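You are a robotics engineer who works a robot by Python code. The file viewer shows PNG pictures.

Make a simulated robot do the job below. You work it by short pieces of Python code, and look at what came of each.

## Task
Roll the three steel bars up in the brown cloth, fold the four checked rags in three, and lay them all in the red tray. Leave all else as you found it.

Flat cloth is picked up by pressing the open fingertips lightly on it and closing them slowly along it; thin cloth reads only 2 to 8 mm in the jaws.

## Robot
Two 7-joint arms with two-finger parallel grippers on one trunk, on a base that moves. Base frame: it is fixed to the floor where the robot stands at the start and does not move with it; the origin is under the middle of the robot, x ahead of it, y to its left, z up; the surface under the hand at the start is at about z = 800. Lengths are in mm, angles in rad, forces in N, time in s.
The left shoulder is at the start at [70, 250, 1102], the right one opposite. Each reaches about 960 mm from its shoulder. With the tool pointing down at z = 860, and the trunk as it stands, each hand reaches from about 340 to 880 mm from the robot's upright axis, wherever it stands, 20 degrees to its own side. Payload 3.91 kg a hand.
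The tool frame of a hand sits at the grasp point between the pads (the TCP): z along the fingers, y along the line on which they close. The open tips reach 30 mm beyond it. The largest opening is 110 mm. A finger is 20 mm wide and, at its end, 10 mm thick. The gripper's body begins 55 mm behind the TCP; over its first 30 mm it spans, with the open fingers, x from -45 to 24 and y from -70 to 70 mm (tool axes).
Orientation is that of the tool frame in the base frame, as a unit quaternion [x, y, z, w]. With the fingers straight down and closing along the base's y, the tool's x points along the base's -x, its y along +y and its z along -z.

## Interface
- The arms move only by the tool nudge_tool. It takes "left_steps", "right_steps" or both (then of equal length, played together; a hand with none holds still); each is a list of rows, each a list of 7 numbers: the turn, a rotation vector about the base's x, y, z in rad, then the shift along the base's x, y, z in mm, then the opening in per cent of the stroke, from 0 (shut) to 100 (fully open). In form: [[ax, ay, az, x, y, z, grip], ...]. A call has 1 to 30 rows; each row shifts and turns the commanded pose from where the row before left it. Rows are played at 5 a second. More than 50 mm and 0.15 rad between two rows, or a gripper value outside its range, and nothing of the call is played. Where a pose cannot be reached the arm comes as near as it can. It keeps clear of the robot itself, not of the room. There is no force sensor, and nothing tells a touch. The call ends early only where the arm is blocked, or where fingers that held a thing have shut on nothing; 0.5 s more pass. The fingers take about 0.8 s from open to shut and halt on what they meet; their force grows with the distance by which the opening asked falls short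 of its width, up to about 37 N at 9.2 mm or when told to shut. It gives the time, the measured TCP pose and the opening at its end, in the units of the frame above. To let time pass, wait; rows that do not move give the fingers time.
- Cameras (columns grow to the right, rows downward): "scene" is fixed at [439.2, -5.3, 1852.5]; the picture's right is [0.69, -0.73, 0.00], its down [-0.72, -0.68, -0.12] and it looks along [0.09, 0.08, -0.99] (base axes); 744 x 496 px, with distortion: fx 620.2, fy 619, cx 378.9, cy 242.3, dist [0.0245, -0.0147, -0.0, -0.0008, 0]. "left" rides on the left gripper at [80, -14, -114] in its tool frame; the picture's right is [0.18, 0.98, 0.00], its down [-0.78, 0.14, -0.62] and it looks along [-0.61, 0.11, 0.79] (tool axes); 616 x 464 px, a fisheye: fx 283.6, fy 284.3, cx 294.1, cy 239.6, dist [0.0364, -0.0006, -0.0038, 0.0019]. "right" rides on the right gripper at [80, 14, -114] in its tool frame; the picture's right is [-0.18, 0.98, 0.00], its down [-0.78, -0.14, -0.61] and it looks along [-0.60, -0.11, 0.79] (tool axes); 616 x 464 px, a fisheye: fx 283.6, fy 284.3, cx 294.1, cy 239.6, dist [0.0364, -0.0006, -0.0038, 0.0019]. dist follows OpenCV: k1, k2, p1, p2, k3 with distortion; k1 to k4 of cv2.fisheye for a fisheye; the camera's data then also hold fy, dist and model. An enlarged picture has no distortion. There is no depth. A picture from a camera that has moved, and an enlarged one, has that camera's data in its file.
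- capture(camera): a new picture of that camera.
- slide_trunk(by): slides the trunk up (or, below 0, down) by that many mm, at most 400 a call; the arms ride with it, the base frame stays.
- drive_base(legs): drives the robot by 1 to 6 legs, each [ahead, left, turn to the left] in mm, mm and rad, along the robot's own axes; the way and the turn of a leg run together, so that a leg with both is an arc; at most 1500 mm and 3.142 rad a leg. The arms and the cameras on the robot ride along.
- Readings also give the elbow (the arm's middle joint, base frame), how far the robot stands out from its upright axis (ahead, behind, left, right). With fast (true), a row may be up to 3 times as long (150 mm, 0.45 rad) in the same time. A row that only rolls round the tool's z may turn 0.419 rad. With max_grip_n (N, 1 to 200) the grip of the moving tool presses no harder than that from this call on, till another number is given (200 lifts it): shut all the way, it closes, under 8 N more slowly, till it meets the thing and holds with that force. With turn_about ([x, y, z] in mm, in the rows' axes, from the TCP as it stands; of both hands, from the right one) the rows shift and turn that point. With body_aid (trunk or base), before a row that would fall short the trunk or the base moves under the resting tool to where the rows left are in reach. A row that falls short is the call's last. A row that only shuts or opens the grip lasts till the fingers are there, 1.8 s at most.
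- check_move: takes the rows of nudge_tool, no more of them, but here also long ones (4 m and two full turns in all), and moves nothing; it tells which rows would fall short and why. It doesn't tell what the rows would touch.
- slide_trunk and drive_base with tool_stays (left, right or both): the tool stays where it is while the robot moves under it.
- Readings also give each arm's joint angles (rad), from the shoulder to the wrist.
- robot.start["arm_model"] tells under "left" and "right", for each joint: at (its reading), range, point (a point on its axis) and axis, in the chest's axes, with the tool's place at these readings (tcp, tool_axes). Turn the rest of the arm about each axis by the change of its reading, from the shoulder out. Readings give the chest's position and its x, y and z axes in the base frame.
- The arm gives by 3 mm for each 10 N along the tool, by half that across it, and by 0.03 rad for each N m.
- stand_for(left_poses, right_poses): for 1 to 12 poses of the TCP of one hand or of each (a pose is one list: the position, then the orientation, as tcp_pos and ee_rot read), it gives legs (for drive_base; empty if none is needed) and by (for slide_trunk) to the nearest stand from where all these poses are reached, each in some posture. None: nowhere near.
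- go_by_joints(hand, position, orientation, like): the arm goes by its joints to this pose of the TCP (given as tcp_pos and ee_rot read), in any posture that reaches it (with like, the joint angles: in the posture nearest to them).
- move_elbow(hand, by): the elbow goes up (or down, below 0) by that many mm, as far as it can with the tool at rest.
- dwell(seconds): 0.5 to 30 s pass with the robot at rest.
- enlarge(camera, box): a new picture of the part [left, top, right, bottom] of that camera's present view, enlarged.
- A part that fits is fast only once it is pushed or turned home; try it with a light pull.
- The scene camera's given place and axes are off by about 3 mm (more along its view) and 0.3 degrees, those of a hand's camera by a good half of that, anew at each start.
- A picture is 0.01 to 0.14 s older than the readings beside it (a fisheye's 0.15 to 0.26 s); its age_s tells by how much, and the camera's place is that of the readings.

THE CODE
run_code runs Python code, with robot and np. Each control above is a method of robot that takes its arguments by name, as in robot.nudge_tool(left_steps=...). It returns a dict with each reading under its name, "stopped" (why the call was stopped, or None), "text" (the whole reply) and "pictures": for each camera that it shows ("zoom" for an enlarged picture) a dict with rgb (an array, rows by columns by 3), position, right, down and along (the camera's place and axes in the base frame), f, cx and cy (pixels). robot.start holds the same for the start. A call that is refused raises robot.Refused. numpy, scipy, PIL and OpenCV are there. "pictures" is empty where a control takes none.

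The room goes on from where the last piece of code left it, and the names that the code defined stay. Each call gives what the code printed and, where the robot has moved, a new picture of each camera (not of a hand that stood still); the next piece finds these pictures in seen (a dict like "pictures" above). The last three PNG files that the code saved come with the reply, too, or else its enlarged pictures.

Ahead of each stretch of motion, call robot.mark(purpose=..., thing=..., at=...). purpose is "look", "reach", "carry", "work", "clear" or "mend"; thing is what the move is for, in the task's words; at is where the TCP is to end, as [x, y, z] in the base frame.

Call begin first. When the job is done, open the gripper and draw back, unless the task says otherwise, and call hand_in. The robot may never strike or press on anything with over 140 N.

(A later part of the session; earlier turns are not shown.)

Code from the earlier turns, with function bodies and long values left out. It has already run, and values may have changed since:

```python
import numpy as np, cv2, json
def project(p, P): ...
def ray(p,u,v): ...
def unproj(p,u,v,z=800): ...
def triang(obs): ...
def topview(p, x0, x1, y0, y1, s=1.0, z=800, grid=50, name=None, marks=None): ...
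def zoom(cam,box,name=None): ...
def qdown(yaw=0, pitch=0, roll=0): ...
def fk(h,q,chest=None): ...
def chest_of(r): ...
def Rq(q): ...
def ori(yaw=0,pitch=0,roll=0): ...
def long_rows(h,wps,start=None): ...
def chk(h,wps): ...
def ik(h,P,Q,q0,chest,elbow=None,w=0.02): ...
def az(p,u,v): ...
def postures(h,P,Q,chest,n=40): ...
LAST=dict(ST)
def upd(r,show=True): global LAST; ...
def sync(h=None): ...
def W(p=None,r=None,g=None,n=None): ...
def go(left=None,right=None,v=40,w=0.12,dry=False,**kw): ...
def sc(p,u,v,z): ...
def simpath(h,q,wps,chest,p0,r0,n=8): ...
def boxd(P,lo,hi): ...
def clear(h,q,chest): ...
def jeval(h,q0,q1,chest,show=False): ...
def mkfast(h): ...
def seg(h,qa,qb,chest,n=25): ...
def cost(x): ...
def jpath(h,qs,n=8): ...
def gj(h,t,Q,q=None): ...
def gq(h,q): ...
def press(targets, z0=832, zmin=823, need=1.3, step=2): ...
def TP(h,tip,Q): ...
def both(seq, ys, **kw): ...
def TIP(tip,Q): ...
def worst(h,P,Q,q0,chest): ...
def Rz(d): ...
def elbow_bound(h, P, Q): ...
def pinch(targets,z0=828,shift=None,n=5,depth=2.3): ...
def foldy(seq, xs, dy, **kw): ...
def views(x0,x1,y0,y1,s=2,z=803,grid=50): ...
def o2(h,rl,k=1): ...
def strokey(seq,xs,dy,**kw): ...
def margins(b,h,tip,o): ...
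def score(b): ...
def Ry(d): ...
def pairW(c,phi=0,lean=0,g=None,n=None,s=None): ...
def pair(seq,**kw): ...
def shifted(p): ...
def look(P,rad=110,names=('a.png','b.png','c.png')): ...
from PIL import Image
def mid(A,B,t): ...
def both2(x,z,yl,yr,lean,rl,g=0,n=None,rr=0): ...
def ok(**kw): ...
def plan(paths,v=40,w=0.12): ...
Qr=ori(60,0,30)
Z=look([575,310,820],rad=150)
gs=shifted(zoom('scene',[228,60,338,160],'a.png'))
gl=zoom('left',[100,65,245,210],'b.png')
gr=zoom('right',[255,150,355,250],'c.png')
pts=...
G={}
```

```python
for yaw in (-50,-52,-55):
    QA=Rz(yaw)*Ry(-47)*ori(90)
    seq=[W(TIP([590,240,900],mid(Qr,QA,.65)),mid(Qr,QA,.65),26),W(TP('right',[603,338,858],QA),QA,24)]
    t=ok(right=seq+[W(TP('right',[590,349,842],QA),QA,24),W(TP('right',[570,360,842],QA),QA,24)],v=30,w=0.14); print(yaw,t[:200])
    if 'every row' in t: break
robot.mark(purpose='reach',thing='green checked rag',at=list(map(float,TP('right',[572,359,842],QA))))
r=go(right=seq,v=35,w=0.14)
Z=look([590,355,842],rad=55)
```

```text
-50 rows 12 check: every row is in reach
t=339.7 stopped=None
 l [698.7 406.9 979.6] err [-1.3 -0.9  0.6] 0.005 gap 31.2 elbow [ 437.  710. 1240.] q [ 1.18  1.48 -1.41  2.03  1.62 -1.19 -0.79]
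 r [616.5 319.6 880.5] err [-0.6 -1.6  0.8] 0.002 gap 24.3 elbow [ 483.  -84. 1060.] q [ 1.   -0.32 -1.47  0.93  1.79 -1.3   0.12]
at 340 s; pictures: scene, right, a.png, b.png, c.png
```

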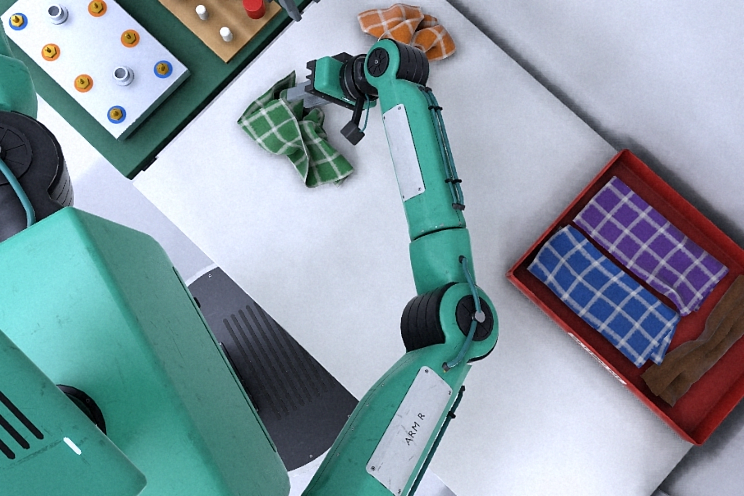

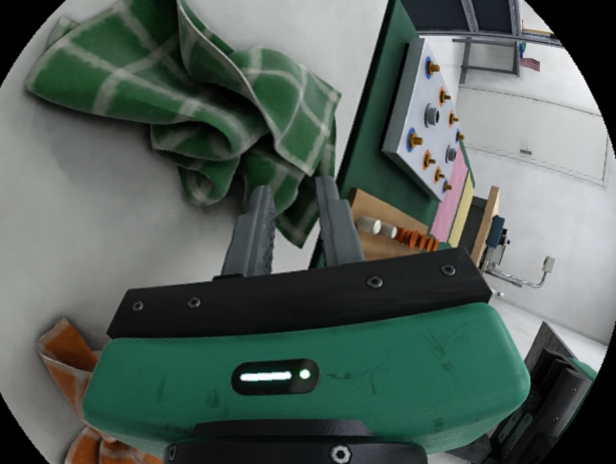

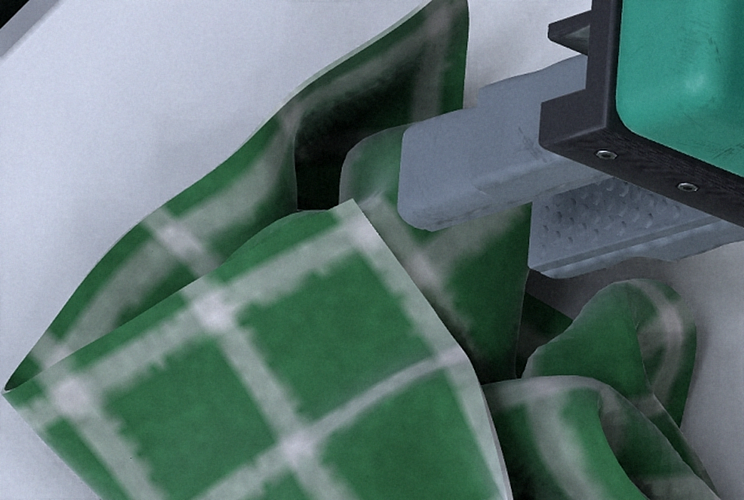

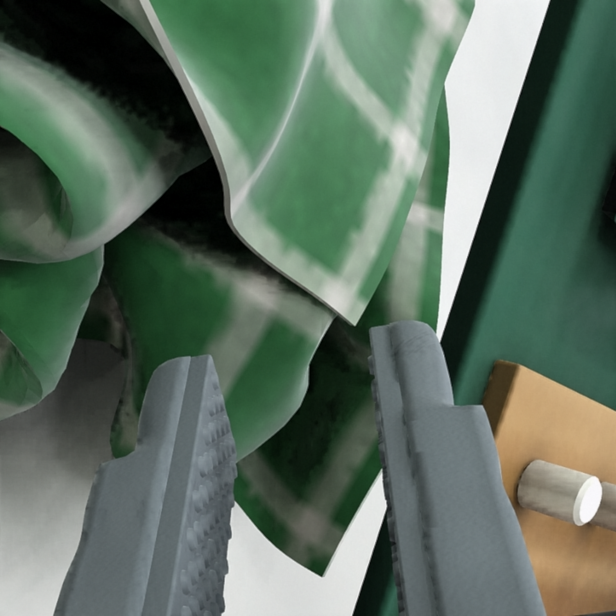

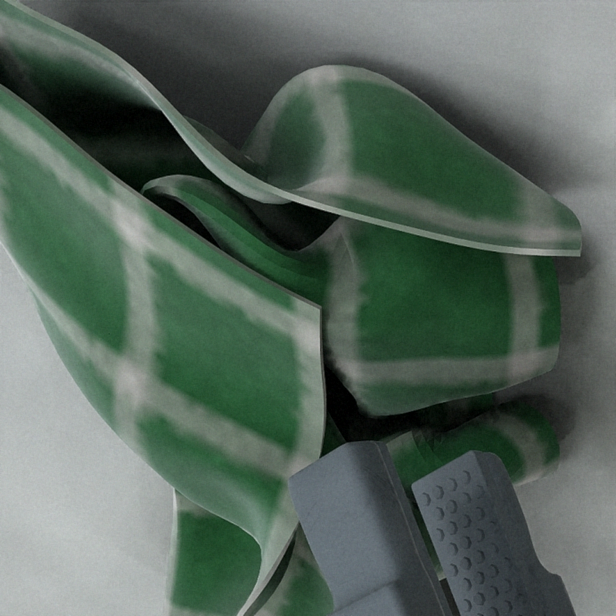

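```python
S,Rr_,Lz=Z['scene'],Z['right'],Z['left']
T={}
for n,a in [('A',[(S,353,200),(Rr_,356,325),(Lz,321,308)]),('A40',[(S,465,352),(Rr_,231,220),(Lz,322,450)]),('lumpX',[(S,425,272),(Rr_,255,295),(Lz,345,372)]),
 ('B',[(Rr_,324,576),(Lz,579,253)]),('lowpad',[(S,528,268),(Rr_,208,356),(Lz,472,453)])]:
    t=triang(a); T[n]=t[0]; print(n,t[0].round(1),t[1])
tcp=np.array(LAST['right_tcp_pos']); Qn=Rq(LAST['right_ee_rot'])
for n in T: print(n,'tool',Qn.inv().apply(T[n]-tcp).round(1))
print(QA.as_matrix().round(2))
for y in(-12,12):
  for x in (-10,10): print(x,y,(tcp+Qn.apply([x,y,30])).round(1))
```

```text
A [586.5 365.4 844.7] [array([-4.8,  4.7]), array([-0.8,  6.7]), array([0.5, 1.4])]
A40 [578.9 326.9 842.1] [array([-9.9,  2.4]), array([-6.2,  8.6]), array([0.6, 4.2])]
lumpX [586.7 345.5 836.4] [array([-3.6,  7.3]), array([5.3, 3.5]), array([6.7, 1.3])]
B [638.1 385.3 841.1] [array([ 0.9, -1.5]), array([1.7, 0.6])]
lowpad [605.1 331.2 838.5] [array([ 0.4, -8.2]), array([-21.8,  23.5]), array([-30.1,  -4.6])]
A tool [-6.5 10.8 64.2]
A40 tool [24.1 -7.9 47.9]
lumpX tool [ 6.1 -5.8 58.6]
B tool [-58.8  -4.   53.5]
lowpad tool [  1.3 -19.7  40.5]
[[-0.77 -0.44 -0.47]
 [-0.64  0.52  0.56]
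 [ 0.    0.73 -0.68]]
-10 -12 [615.3 336.6 851.3]
10 -12 [599.9 323.7 851.3]
-10 12 [604.8 349.1 868.9]
10 12 [589.5 336.3 868.9]
at 340 s; pictures: none, as the robot has not moved
```

```python
r=go(right=[W(TP('right',[593,348,843],QA),QA,24,n=2),W(TP('right',[574,358.5,842],QA),QA,24,n=3),W(None,None,4,n=2),W(None,None,0,n=1)],v=15)
Z=look([580,358,842],rad=55)
```

```text
t=342.1 stopped=None
 l [698.7 407.4 979.5] err [-1.3 -0.4  0.5] 0.005 gap 31.2 elbow [ 437.  710. 1241.] q [ 1.18  1.48 -1.41  2.03  1.62 -1.19 -0.79]
 r [587.8 340.6 863.9] err [-0.3 -1.1  0.2] 0.002 gap 1.8 elbow [ 475.  -76. 1049.] q [ 0.96 -0.34 -1.52  0.96  1.77 -1.24  0.15]
at 342 s; pictures: scene, right, a.png, b.png, c.png
```

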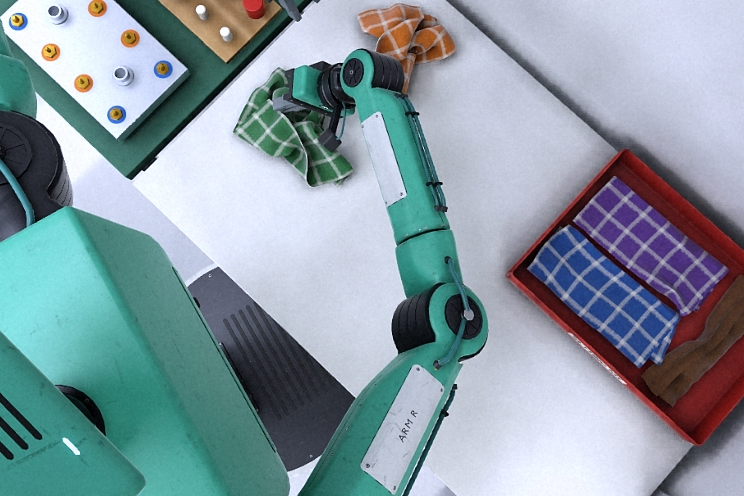

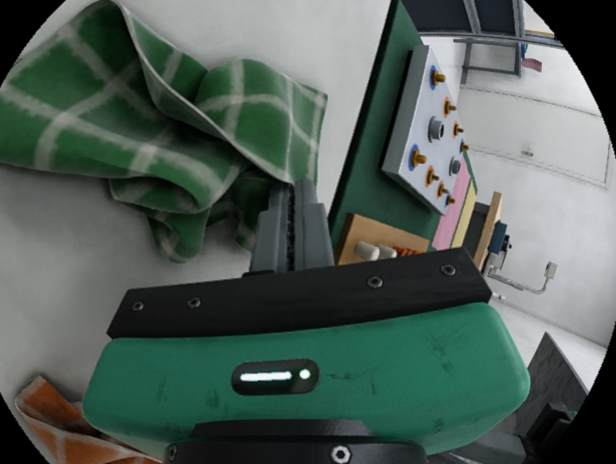

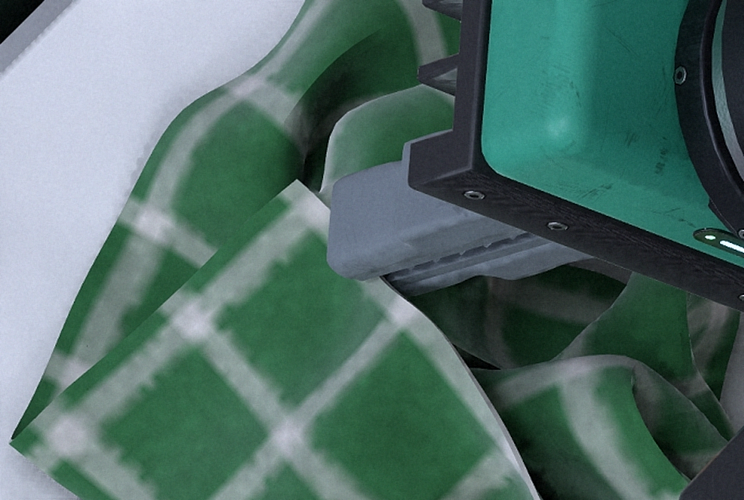

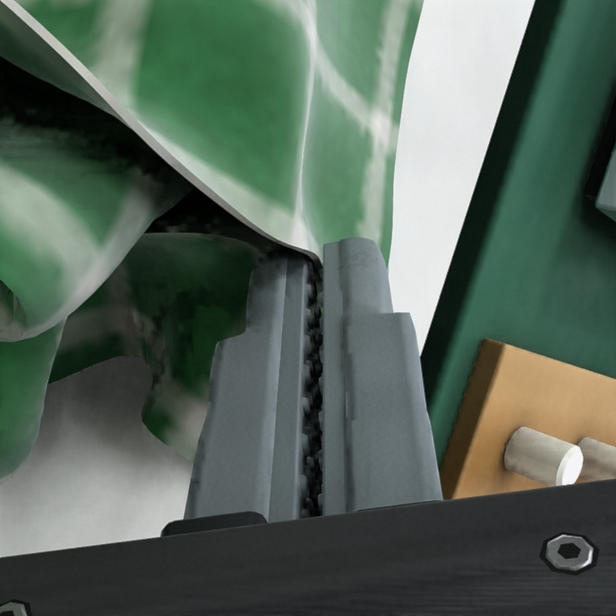

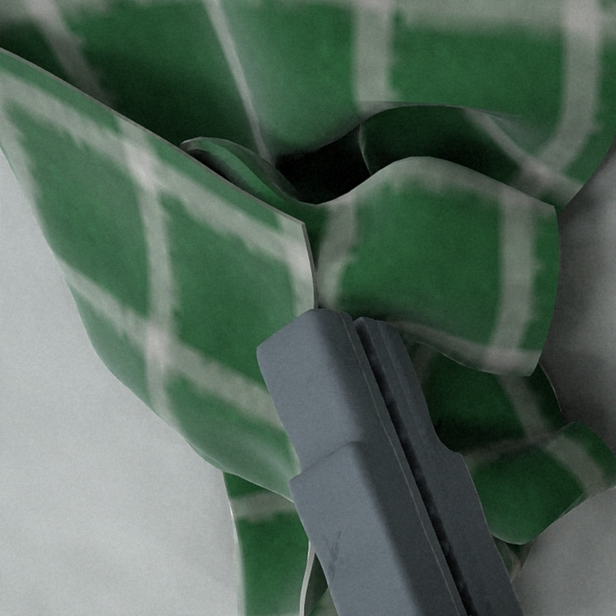

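```python
tip=np.array(LAST['right_tcp_pos'])+Rq(LAST['right_ee_rot']).apply([0,0,30])
Z2=look(tip,rad=20)
Z3=look([590,400,820],rad=100,names=('d.png','e.png','f.png'))
S,Rr_,Lz=Z['scene'],Z['right'],Z['left']
tcp=np.array(LAST['right_tcp_pos']); Qn=Rq(LAST['right_ee_rot'])
for n,a in [('A',[(S,297,181),(Lz,304,222)]),('A40',[(S,410,312),(Rr_,303,250)])]:
    t=triang(a); print(n,t[0].round(1),t[1],Qn.inv().apply(t[0]-tcp).round(1))
im=Image.new('RGB',(744+616+616,616))
for f,x in(('a.png',0),('b.png',744),('c.png',1360)): im.paste(Image.open(f),(x,0))
im.save('m.png')
im=Image.new('RGB',(744+616+616,616))
for f,x in(('d.png',0),('e.png',744),('f.png',1360)): im.paste(Image.open(f),(x,0))
im.save('n.png')
```

```text
A [573.5 382.8 837.4] [array([-4.4,  0.5]), array([4.5, 2.9])] [-16.2   8.9  48.4]
A40 [567.8 339.3 852.1] [array([-1. ,  1.2]), array([0. , 2.1])] [16.2 -0.6 16.7]
at 342 s; pictures: f.png, m.png, n.png
```

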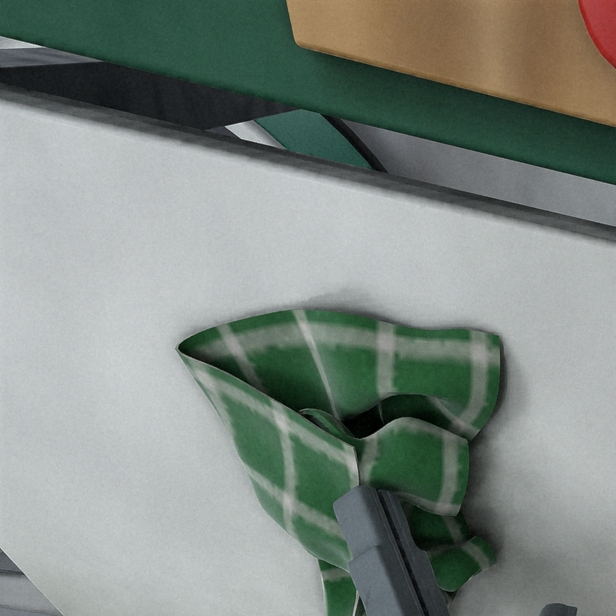

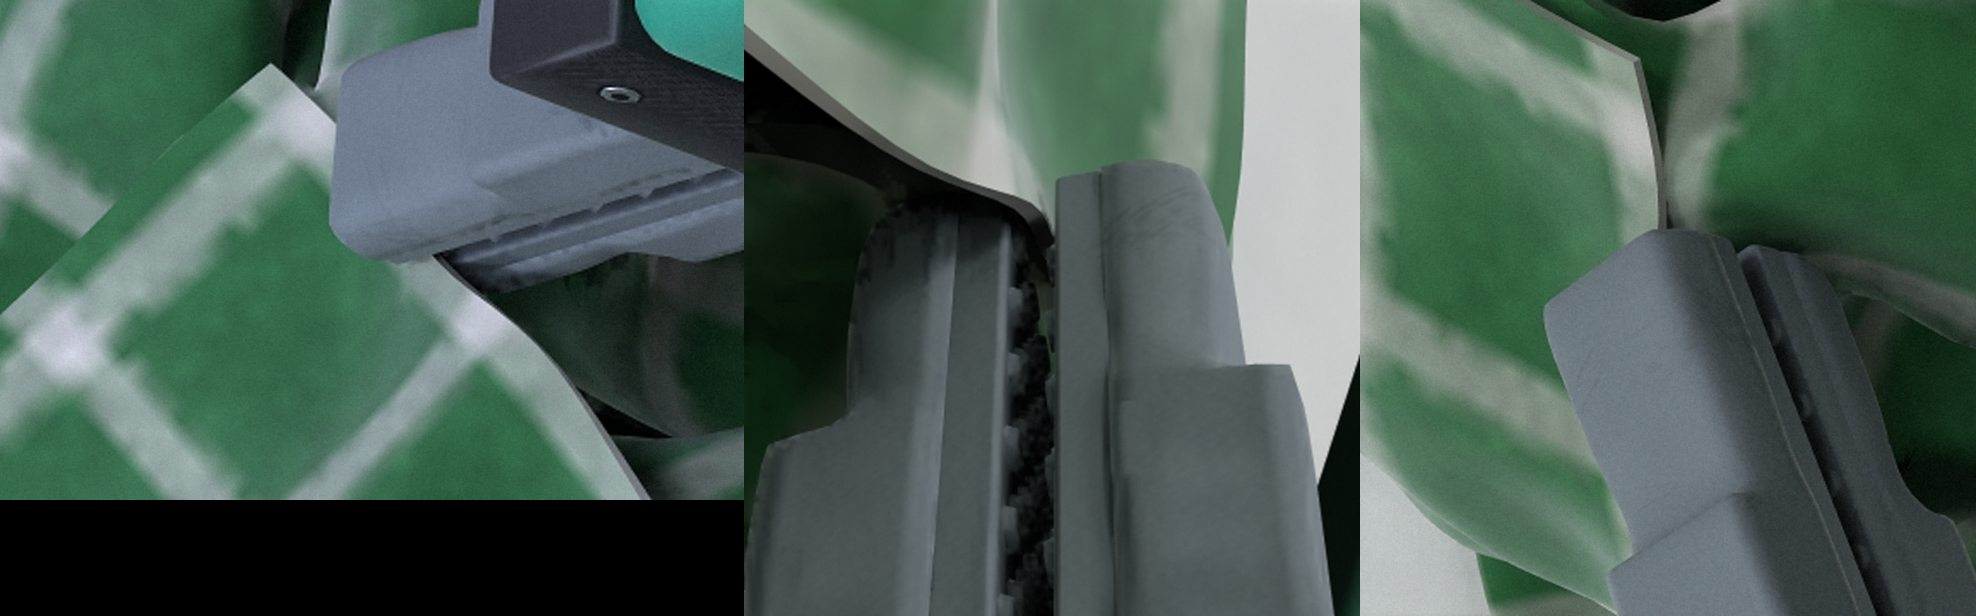

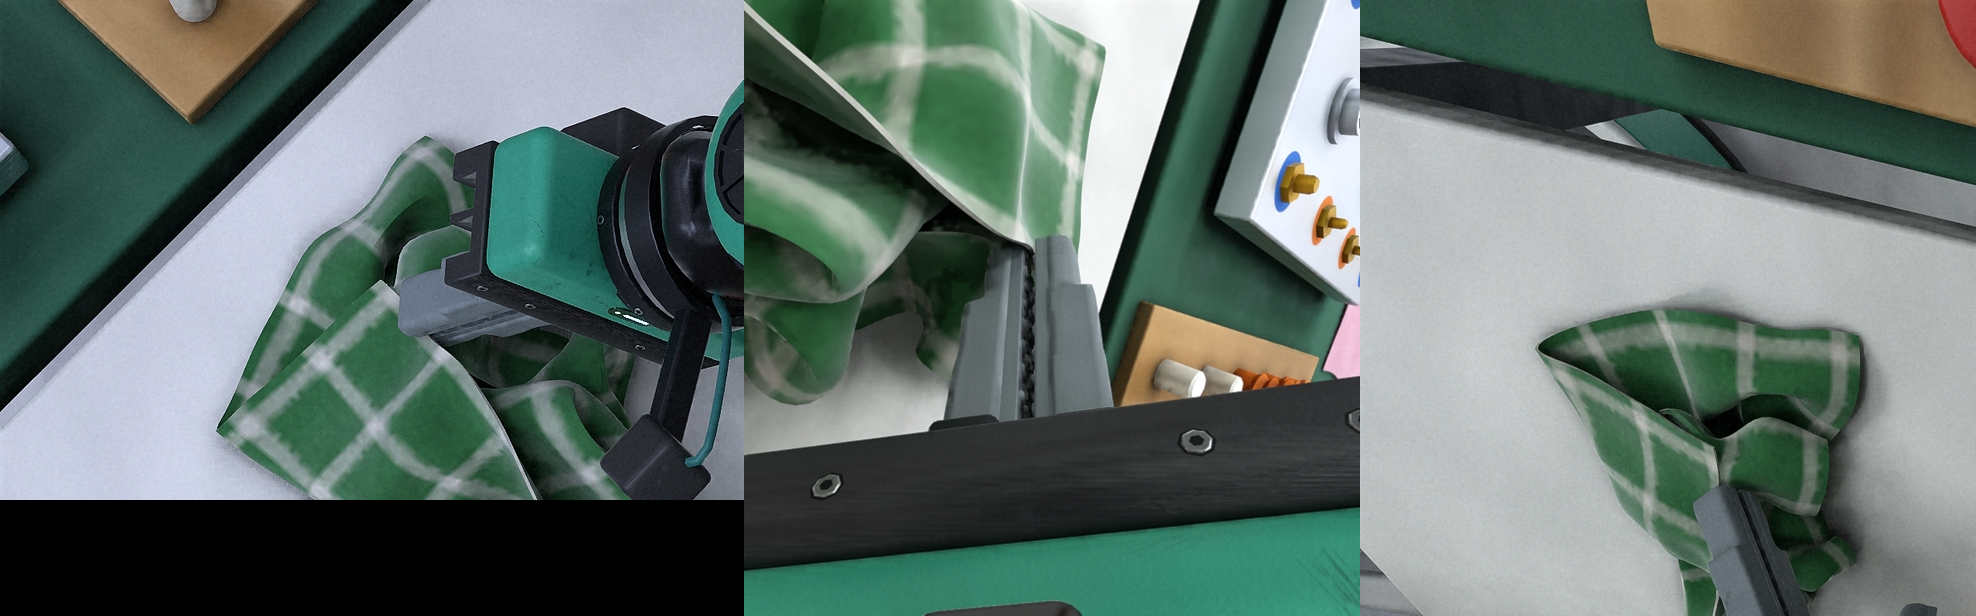

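```python
robot.mark(purpose='mend',thing='green checked rag',at=list(map(float,TP('right',[564,375,831],QA))))
r=go(right=[W(TP('right',[577,360,842],QA),QA,28,n=2),W(TP('right',[577,366,831],QA),QA,28,n=2)],v=15)
def tri(names=('a.png','b.png','c.png'),out='m.png'):
    ims=[Image.open(f) for f in names]; im=Image.new('RGB',(sum(i.width for i in ims),max(i.height for i in ims))); x=0
    for i in ims: im.paste(i,(x,0)); x+=i.width
    im.save(out)
Z=look([570,370,835],rad=45)
```

```text
t=343.9 stopped=None
 l [698.7 407.4 979.5] err [-1.3 -0.4  0.5] 0.005 gap 31.2 elbow [ 437.  710. 1240.] q [ 1.18  1.48 -1.41  2.03  1.62 -1.19 -0.79]
 r [590.6 347.  855.3] err [-0.5 -2.2  2.6] 0.004 gap 27.6 elbow [ 496.  -68. 1089.] q [ 1.1  -0.38 -1.75  0.91  2.07 -1.11  0.07]
at 344 s; pictures: scene, right, a.png, b.png, c.png
```

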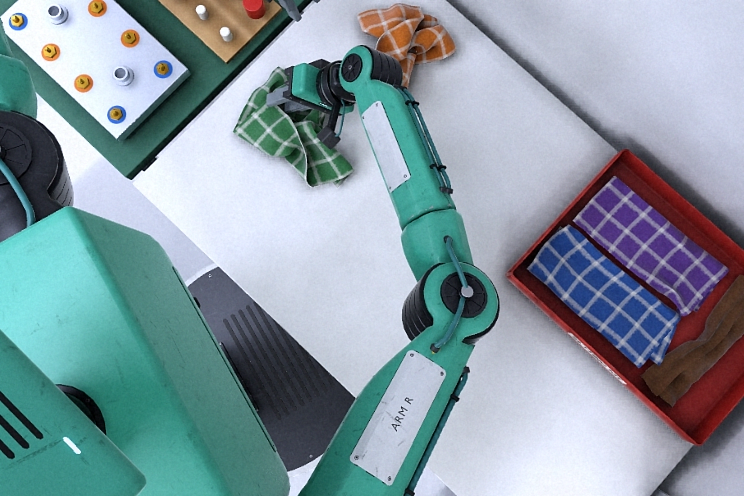

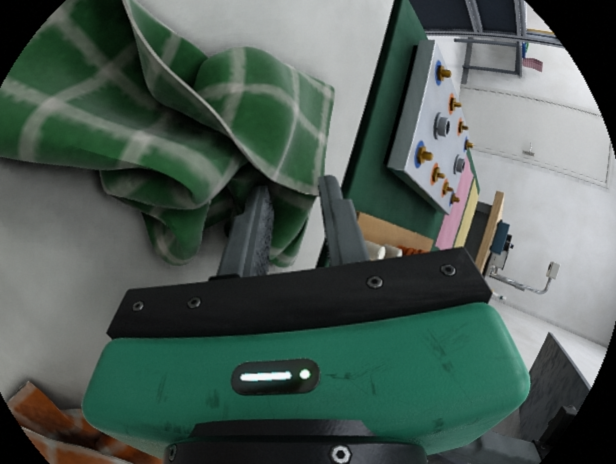

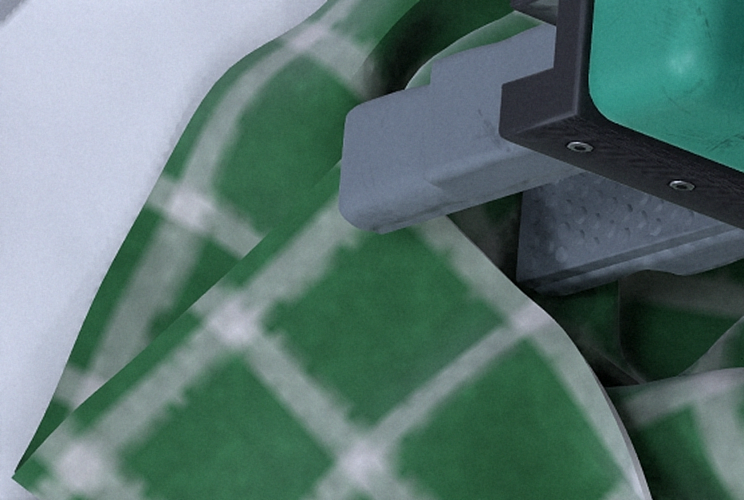

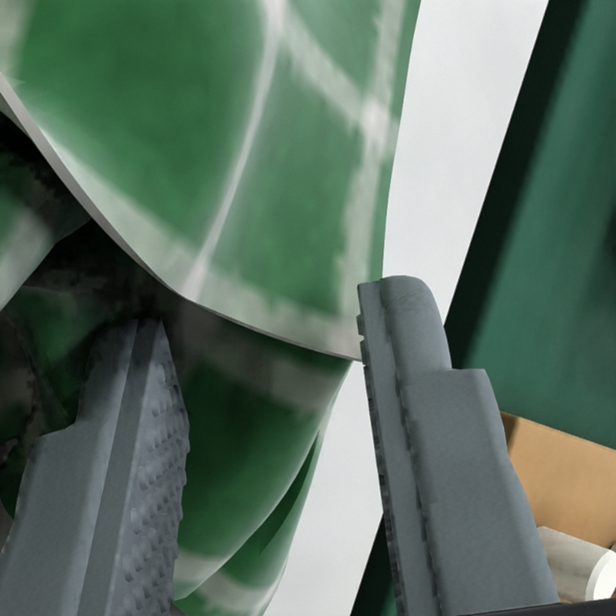

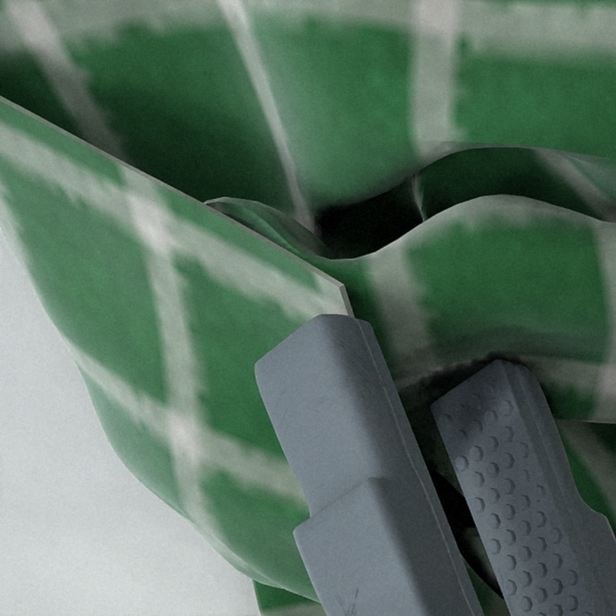

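```python
r=go(right=[W(TP('right',[563,370,831],QA),QA,28,n=2),W(TP('right',[563,370,832],QA),None,4,n=2),W(None,None,0,n=1)],v=15)
Z=look([565,368,835],rad=45)
```

```text
t=346.1 stopped=None
 l [698.7 407.4 979.5] err [-1.3 -0.4  0.5] 0.005 gap 31.2 elbow [ 437.  710. 1240.] q [ 1.18  1.48 -1.41  2.03  1.62 -1.19 -0.79]
 r [576.6 350.3 855.9] err [-0.5 -2.9  2.2] 0.003 gap 1.8 elbow [ 496.  -74. 1086.] q [ 1.09 -0.36 -1.76  0.97  2.05 -1.08  0.11]
at 346 s; pictures: scene, right, a.png, b.png, c.png
```

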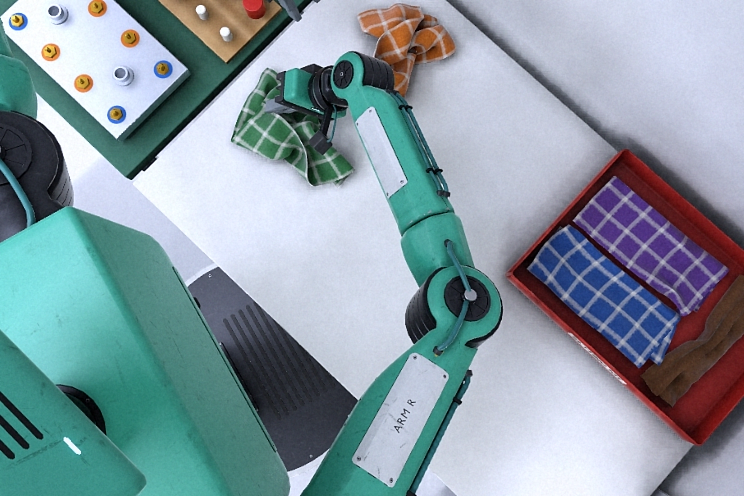

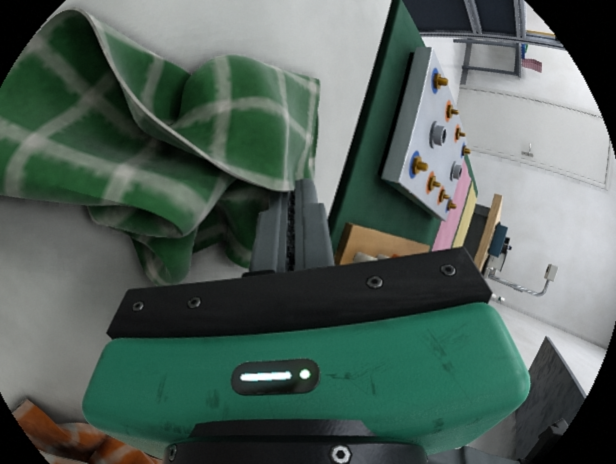

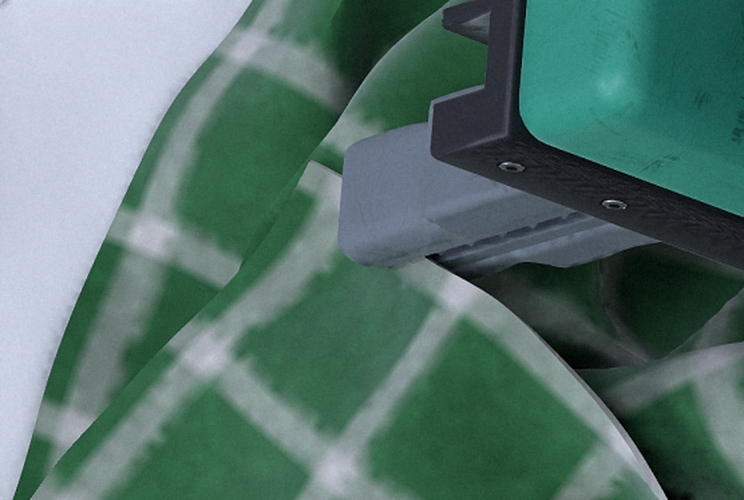

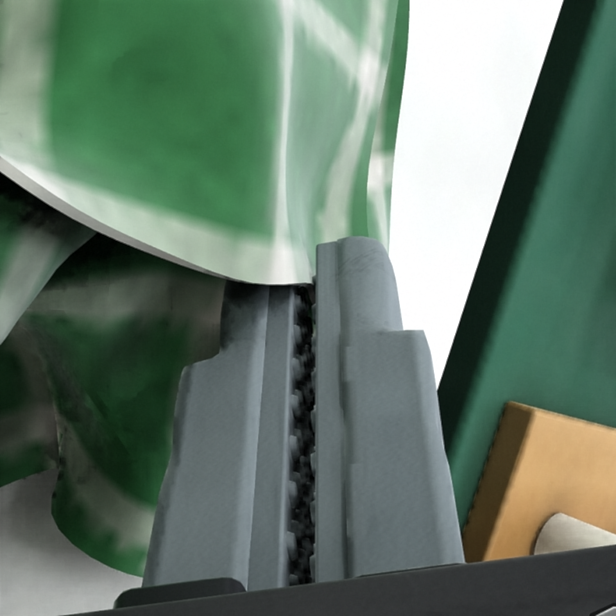

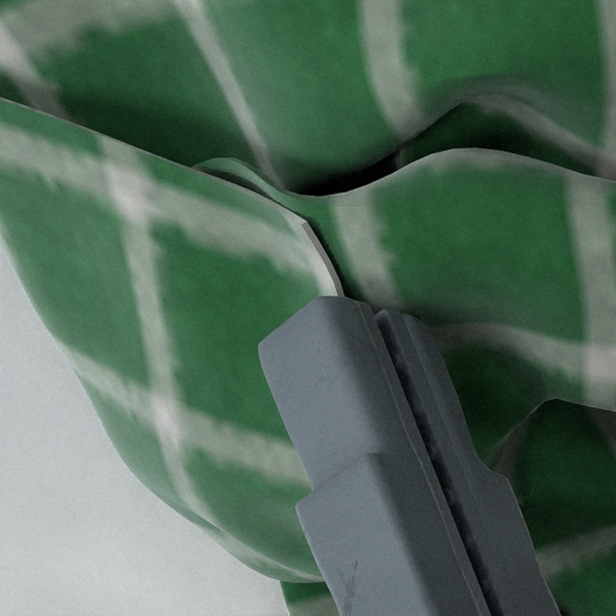

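```python
QRf=ori(90,0,45)
Qa=mid(QA,QRf,.25); Qb=mid(QA,QRf,.6)
robot.mark(purpose='work',thing='green checked rag',at=list(map(float,TIP([560,255,925],Qb))))
r=go(right=[W(TIP([563,345,872],Qa),Qa,0),W(TIP([560,255,925],Qb),Qb,0)],v=25)
Z=look([580,350,830],rad=130)
```

```text
t=348.2 stopped=None
 l [698.6 407.1 979.6] err [-1.4 -0.7  0.6] 0.005 gap 31.2 elbow [ 437.  710. 1241.] q [ 1.18  1.48 -1.42  2.03  1.62 -1.18 -0.79]
 r [564.7 233.3 950.5] err [-0.7 -3.1  2.6] 0.006 gap 1.8 elbow [ 515. -241. 1166.] q [ 1.34  0.04 -1.77  1.68  1.73 -0.78 -0.02]
at 348 s; pictures: scene, right, a.png, b.png, c.png
```

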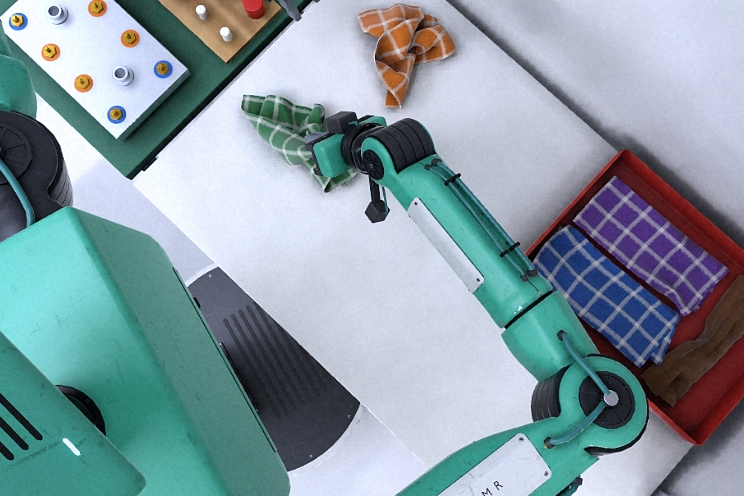

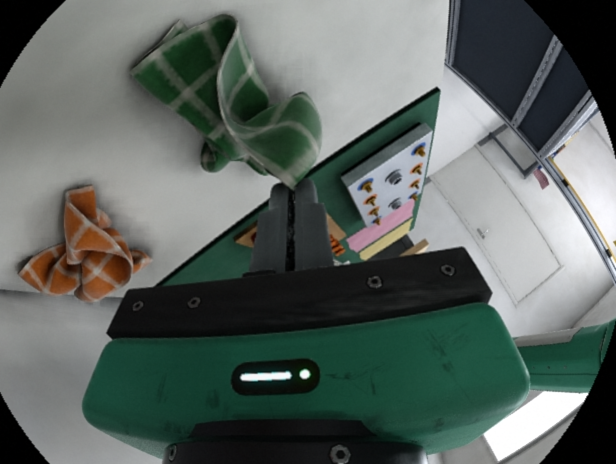

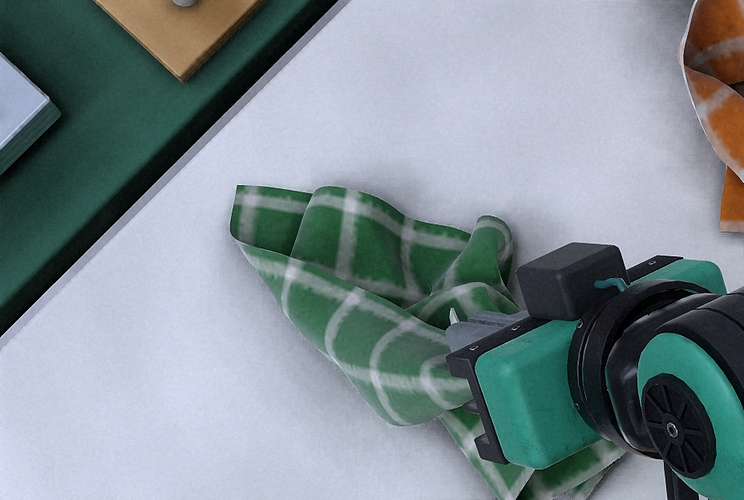

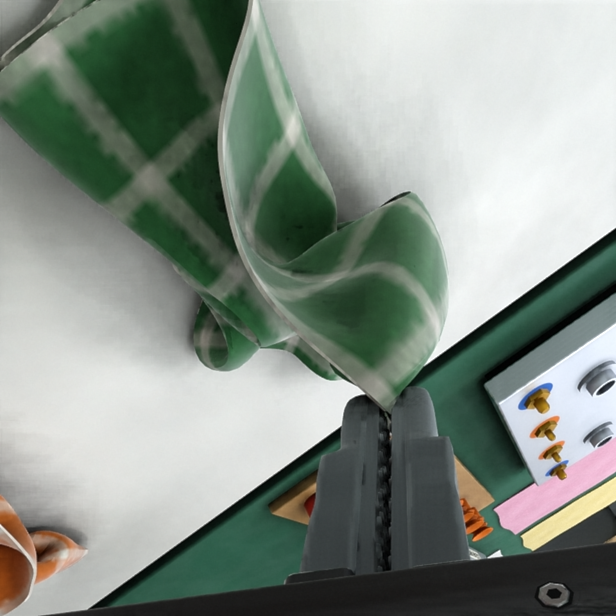

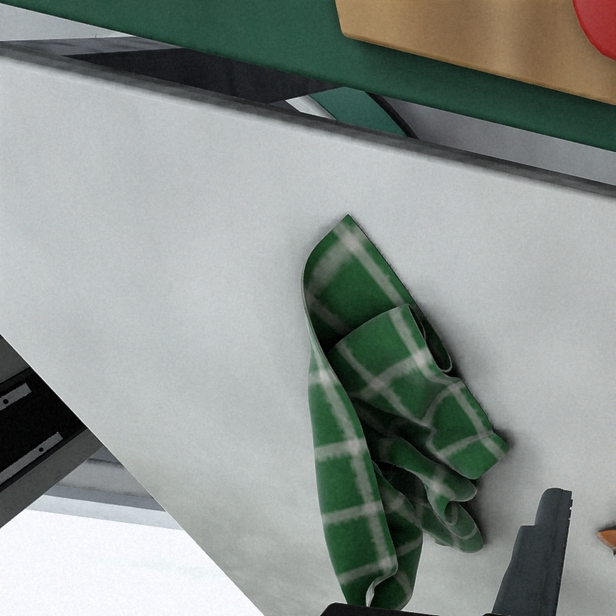

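```python
gs=shifted(zoom('scene',[228,80,298,140],'a.png'))
gl=zoom('left',[128,78,208,158],'b.png')
gr=zoom('right',[270,80,340,150],'c.png')
```

```text
at 348 s; pictures: a.png, b.png, c.png
```

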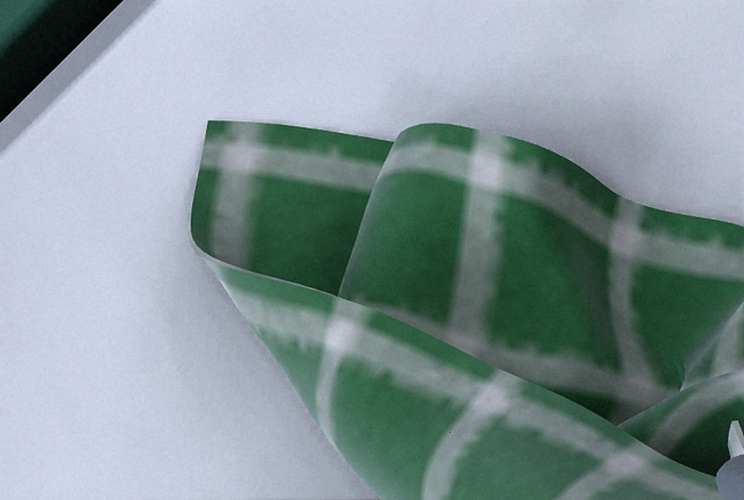

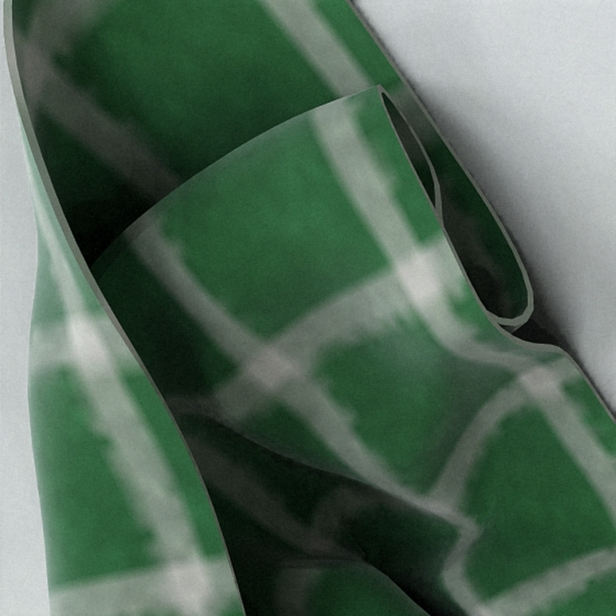

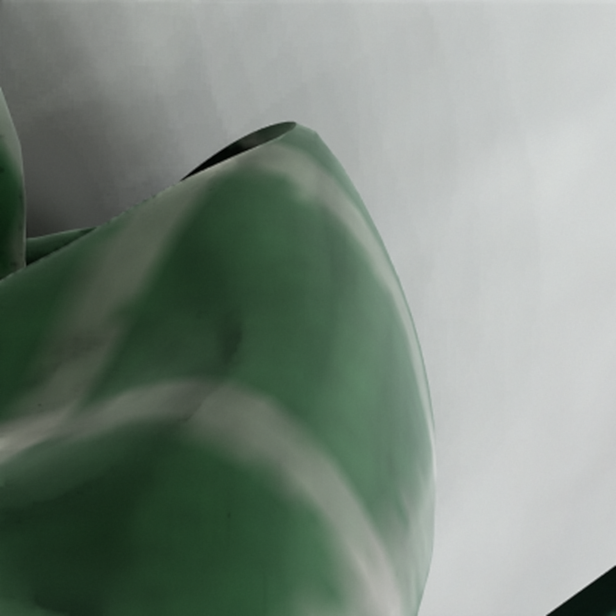

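```python
gl=zoom('left',[120,45,200,125],'b.png')
Lz=Z['left']
for n,a in [('B',[(gs,208,121),(Lz,348,214)]),('Bx',[(gs,240,157),(Lz,346,228)]),('e80',[(gs,357,303),(Lz,322,364)]),('x80',[(gs,343,337),(Lz,319,373)]),('x120',[(gs,490,402),(Lz,356,445)]),('lump',[(gs,402,133),(Lz,409,304)])]:
    t=triang(a); print(n,t[0].round(1),t[1])
```

```text
B [553.1 434.7 802.4] [array([-5.3, -0.1]), array([2.2, 2. ])]
Bx [550.8 426.7 800.1] [array([-15.3,   0.4]), array([6.5, 5.6])]
e80 [539.4 372.6 839.4] [array([-24.1,   2.2]), array([9.6, 6. ])]
x80 [534.  368.2 839.6] [array([-13.2,   1.1]), array([5.2, 3.2])]
x120 [545.2 331.9 850.3] [array([-2.2,  0.1]), array([0.7, 0.4])]
lump [578.  400.9 808.2] [array([-7.3,  1. ]), array([2.7, 2.1])]
at 348 s; pictures: b.png
```

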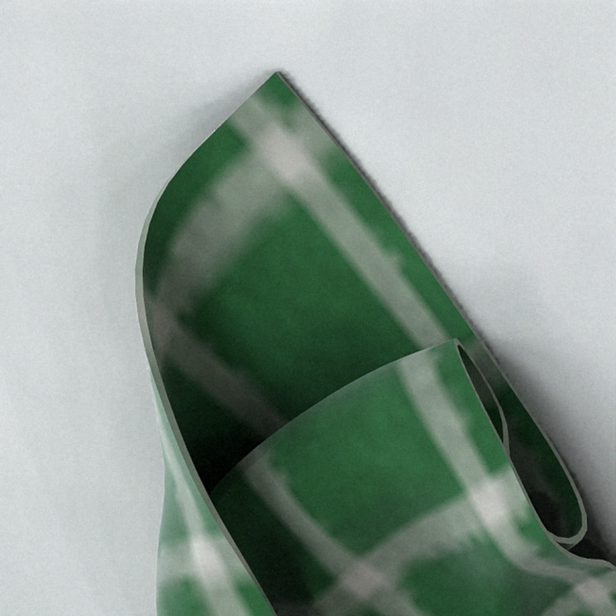

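```python
QB=ori(-90,0,-20)
robot.mark(purpose='reach',thing='green checked rag',at=list(map(float,TP('left',[533,410,806],QB))))
r=go(left=[W(TIP([580,425,905],QB),QB,30),W(TP('left',[533,422,848],QB),QB,28)],v=35)
Z=look([540,412,810],rad=50)
p=Z['left']; topview(p,490,590,360,460,6,z=802,grid=10,name='b.png')
```

```text
t=350.2 stopped=None
 l [532.2 431.9 874.9] err [-0.8 -0.4 -0.3] 0.003 gap 28.2 elbow [ 355.  736. 1277.] q [ 0.97  1.71 -1.75  2.28  1.37 -0.68 -0.78]
 r [565.3 234.  950.3] err [-0.1 -2.4  2.4] 0.004 gap 1.8 elbow [ 515. -241. 1165.] q [ 1.34  0.04 -1.76  1.68  1.73 -0.78 -0.02]
at 350 s; pictures: scene, left, a.png, c.png, b.png
```

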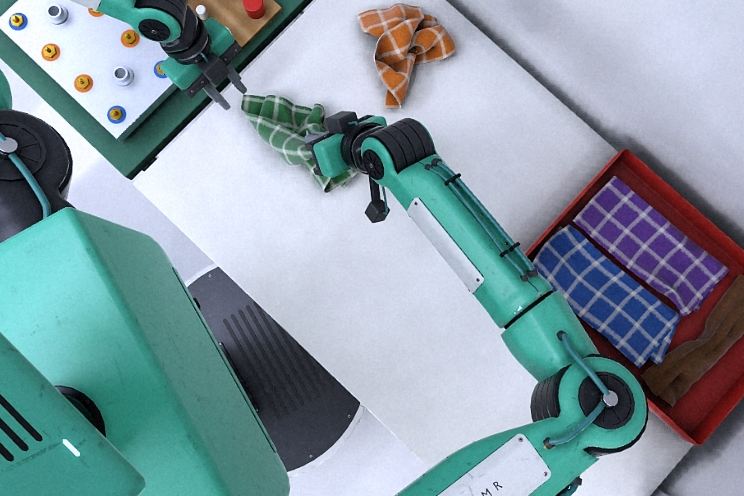

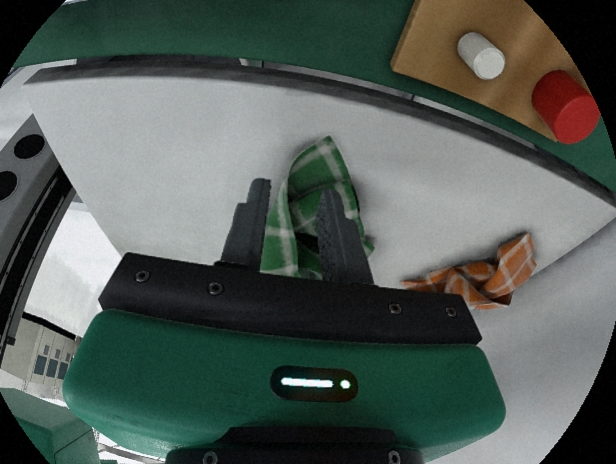

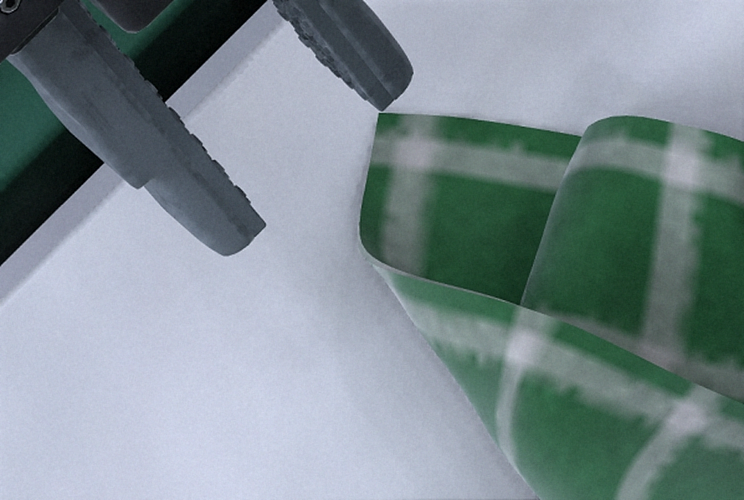

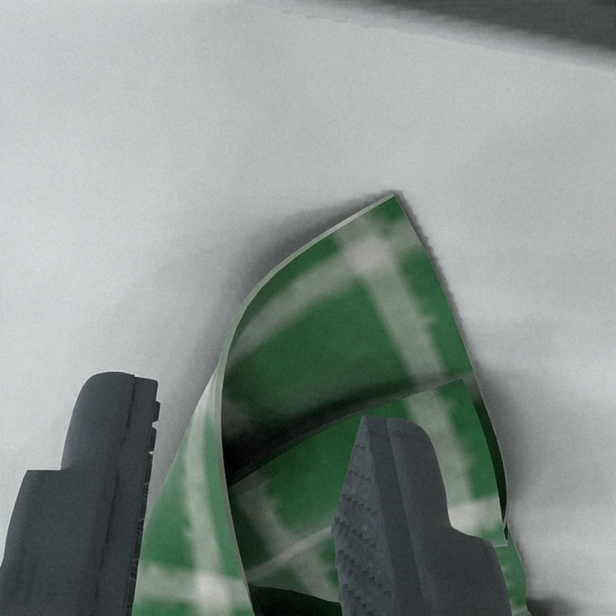

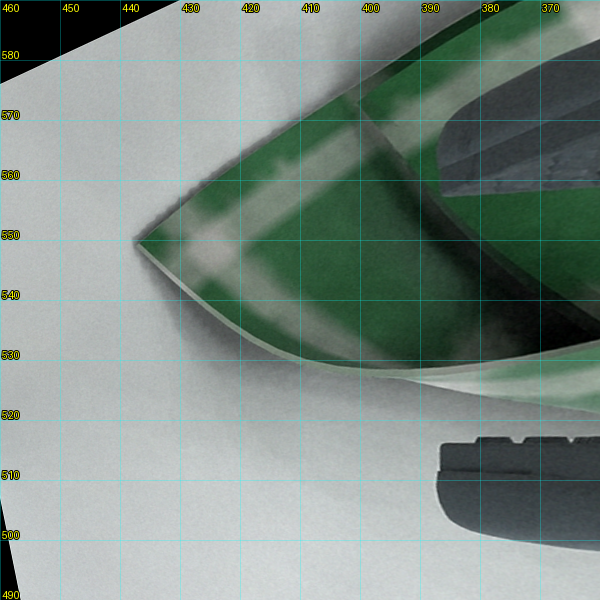

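```python
P0=TIP([532.5,416,803],QB); print(P0)
r=go(left=[W([P0[0],P0[1],829.0],QB,28,n=3)])
print(LAST['left_tcp_pos'][2]-829)
```

```text
[532.5        426.2606043  831.19077862]
t=351.3 stopped=None
 l [531.6 425.5 832. ] err [-0.9 -0.8  3. ] 0.005 gap 28.2 elbow [ 385.  729. 1256.] q [ 0.92  1.62 -1.79  2.21  1.25 -0.59 -0.7 ]
 r [564.4 233.5 951.1] err [-1.  -2.9  3.2] 0.004 gap 1.8 elbow [ 515. -241. 1165.] q [ 1.34  0.04 -1.76  1.68  1.73 -0.78 -0.02]
3.0
at 351 s; pictures: scene, left
```

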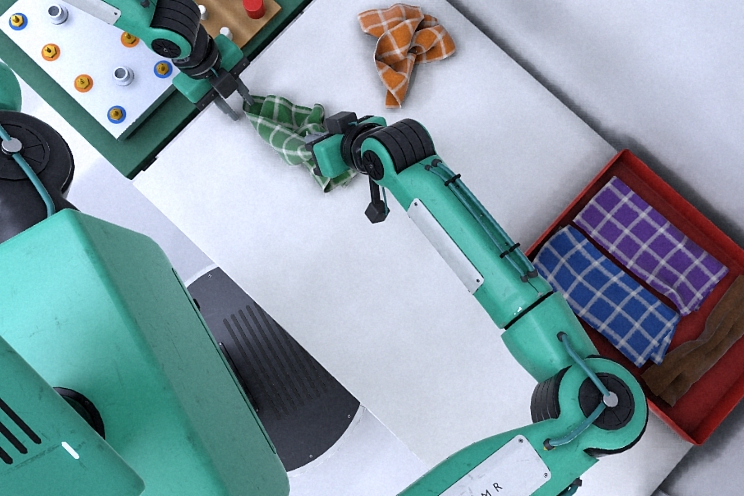

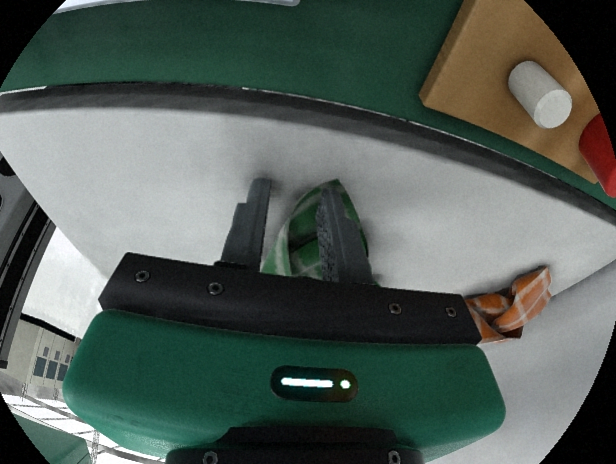

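```python
r=go(left=[W([P0[0]+5,P0[1],829.5],QB,4,n=3),W(None,None,0,n=1)])
Z=look([538,414,812],rad=40)
```

```text
t=352.6 stopped=None
 l [536.8 425.7 831.8] err [-0.7 -0.6  2.3] 0.006 gap 1.8 elbow [ 387.  728. 1254.] q [ 0.92  1.61 -1.79  2.2   1.27 -0.6  -0.71]
 r [564.8 233.6 951. ] err [-0.6 -2.8  3.1] 0.004 gap 1.8 elbow [ 515. -241. 1165.] q [ 1.34  0.04 -1.76  1.67  1.73 -0.78 -0.02]
at 353 s; pictures: scene, left, a.png, b.png, c.png
```

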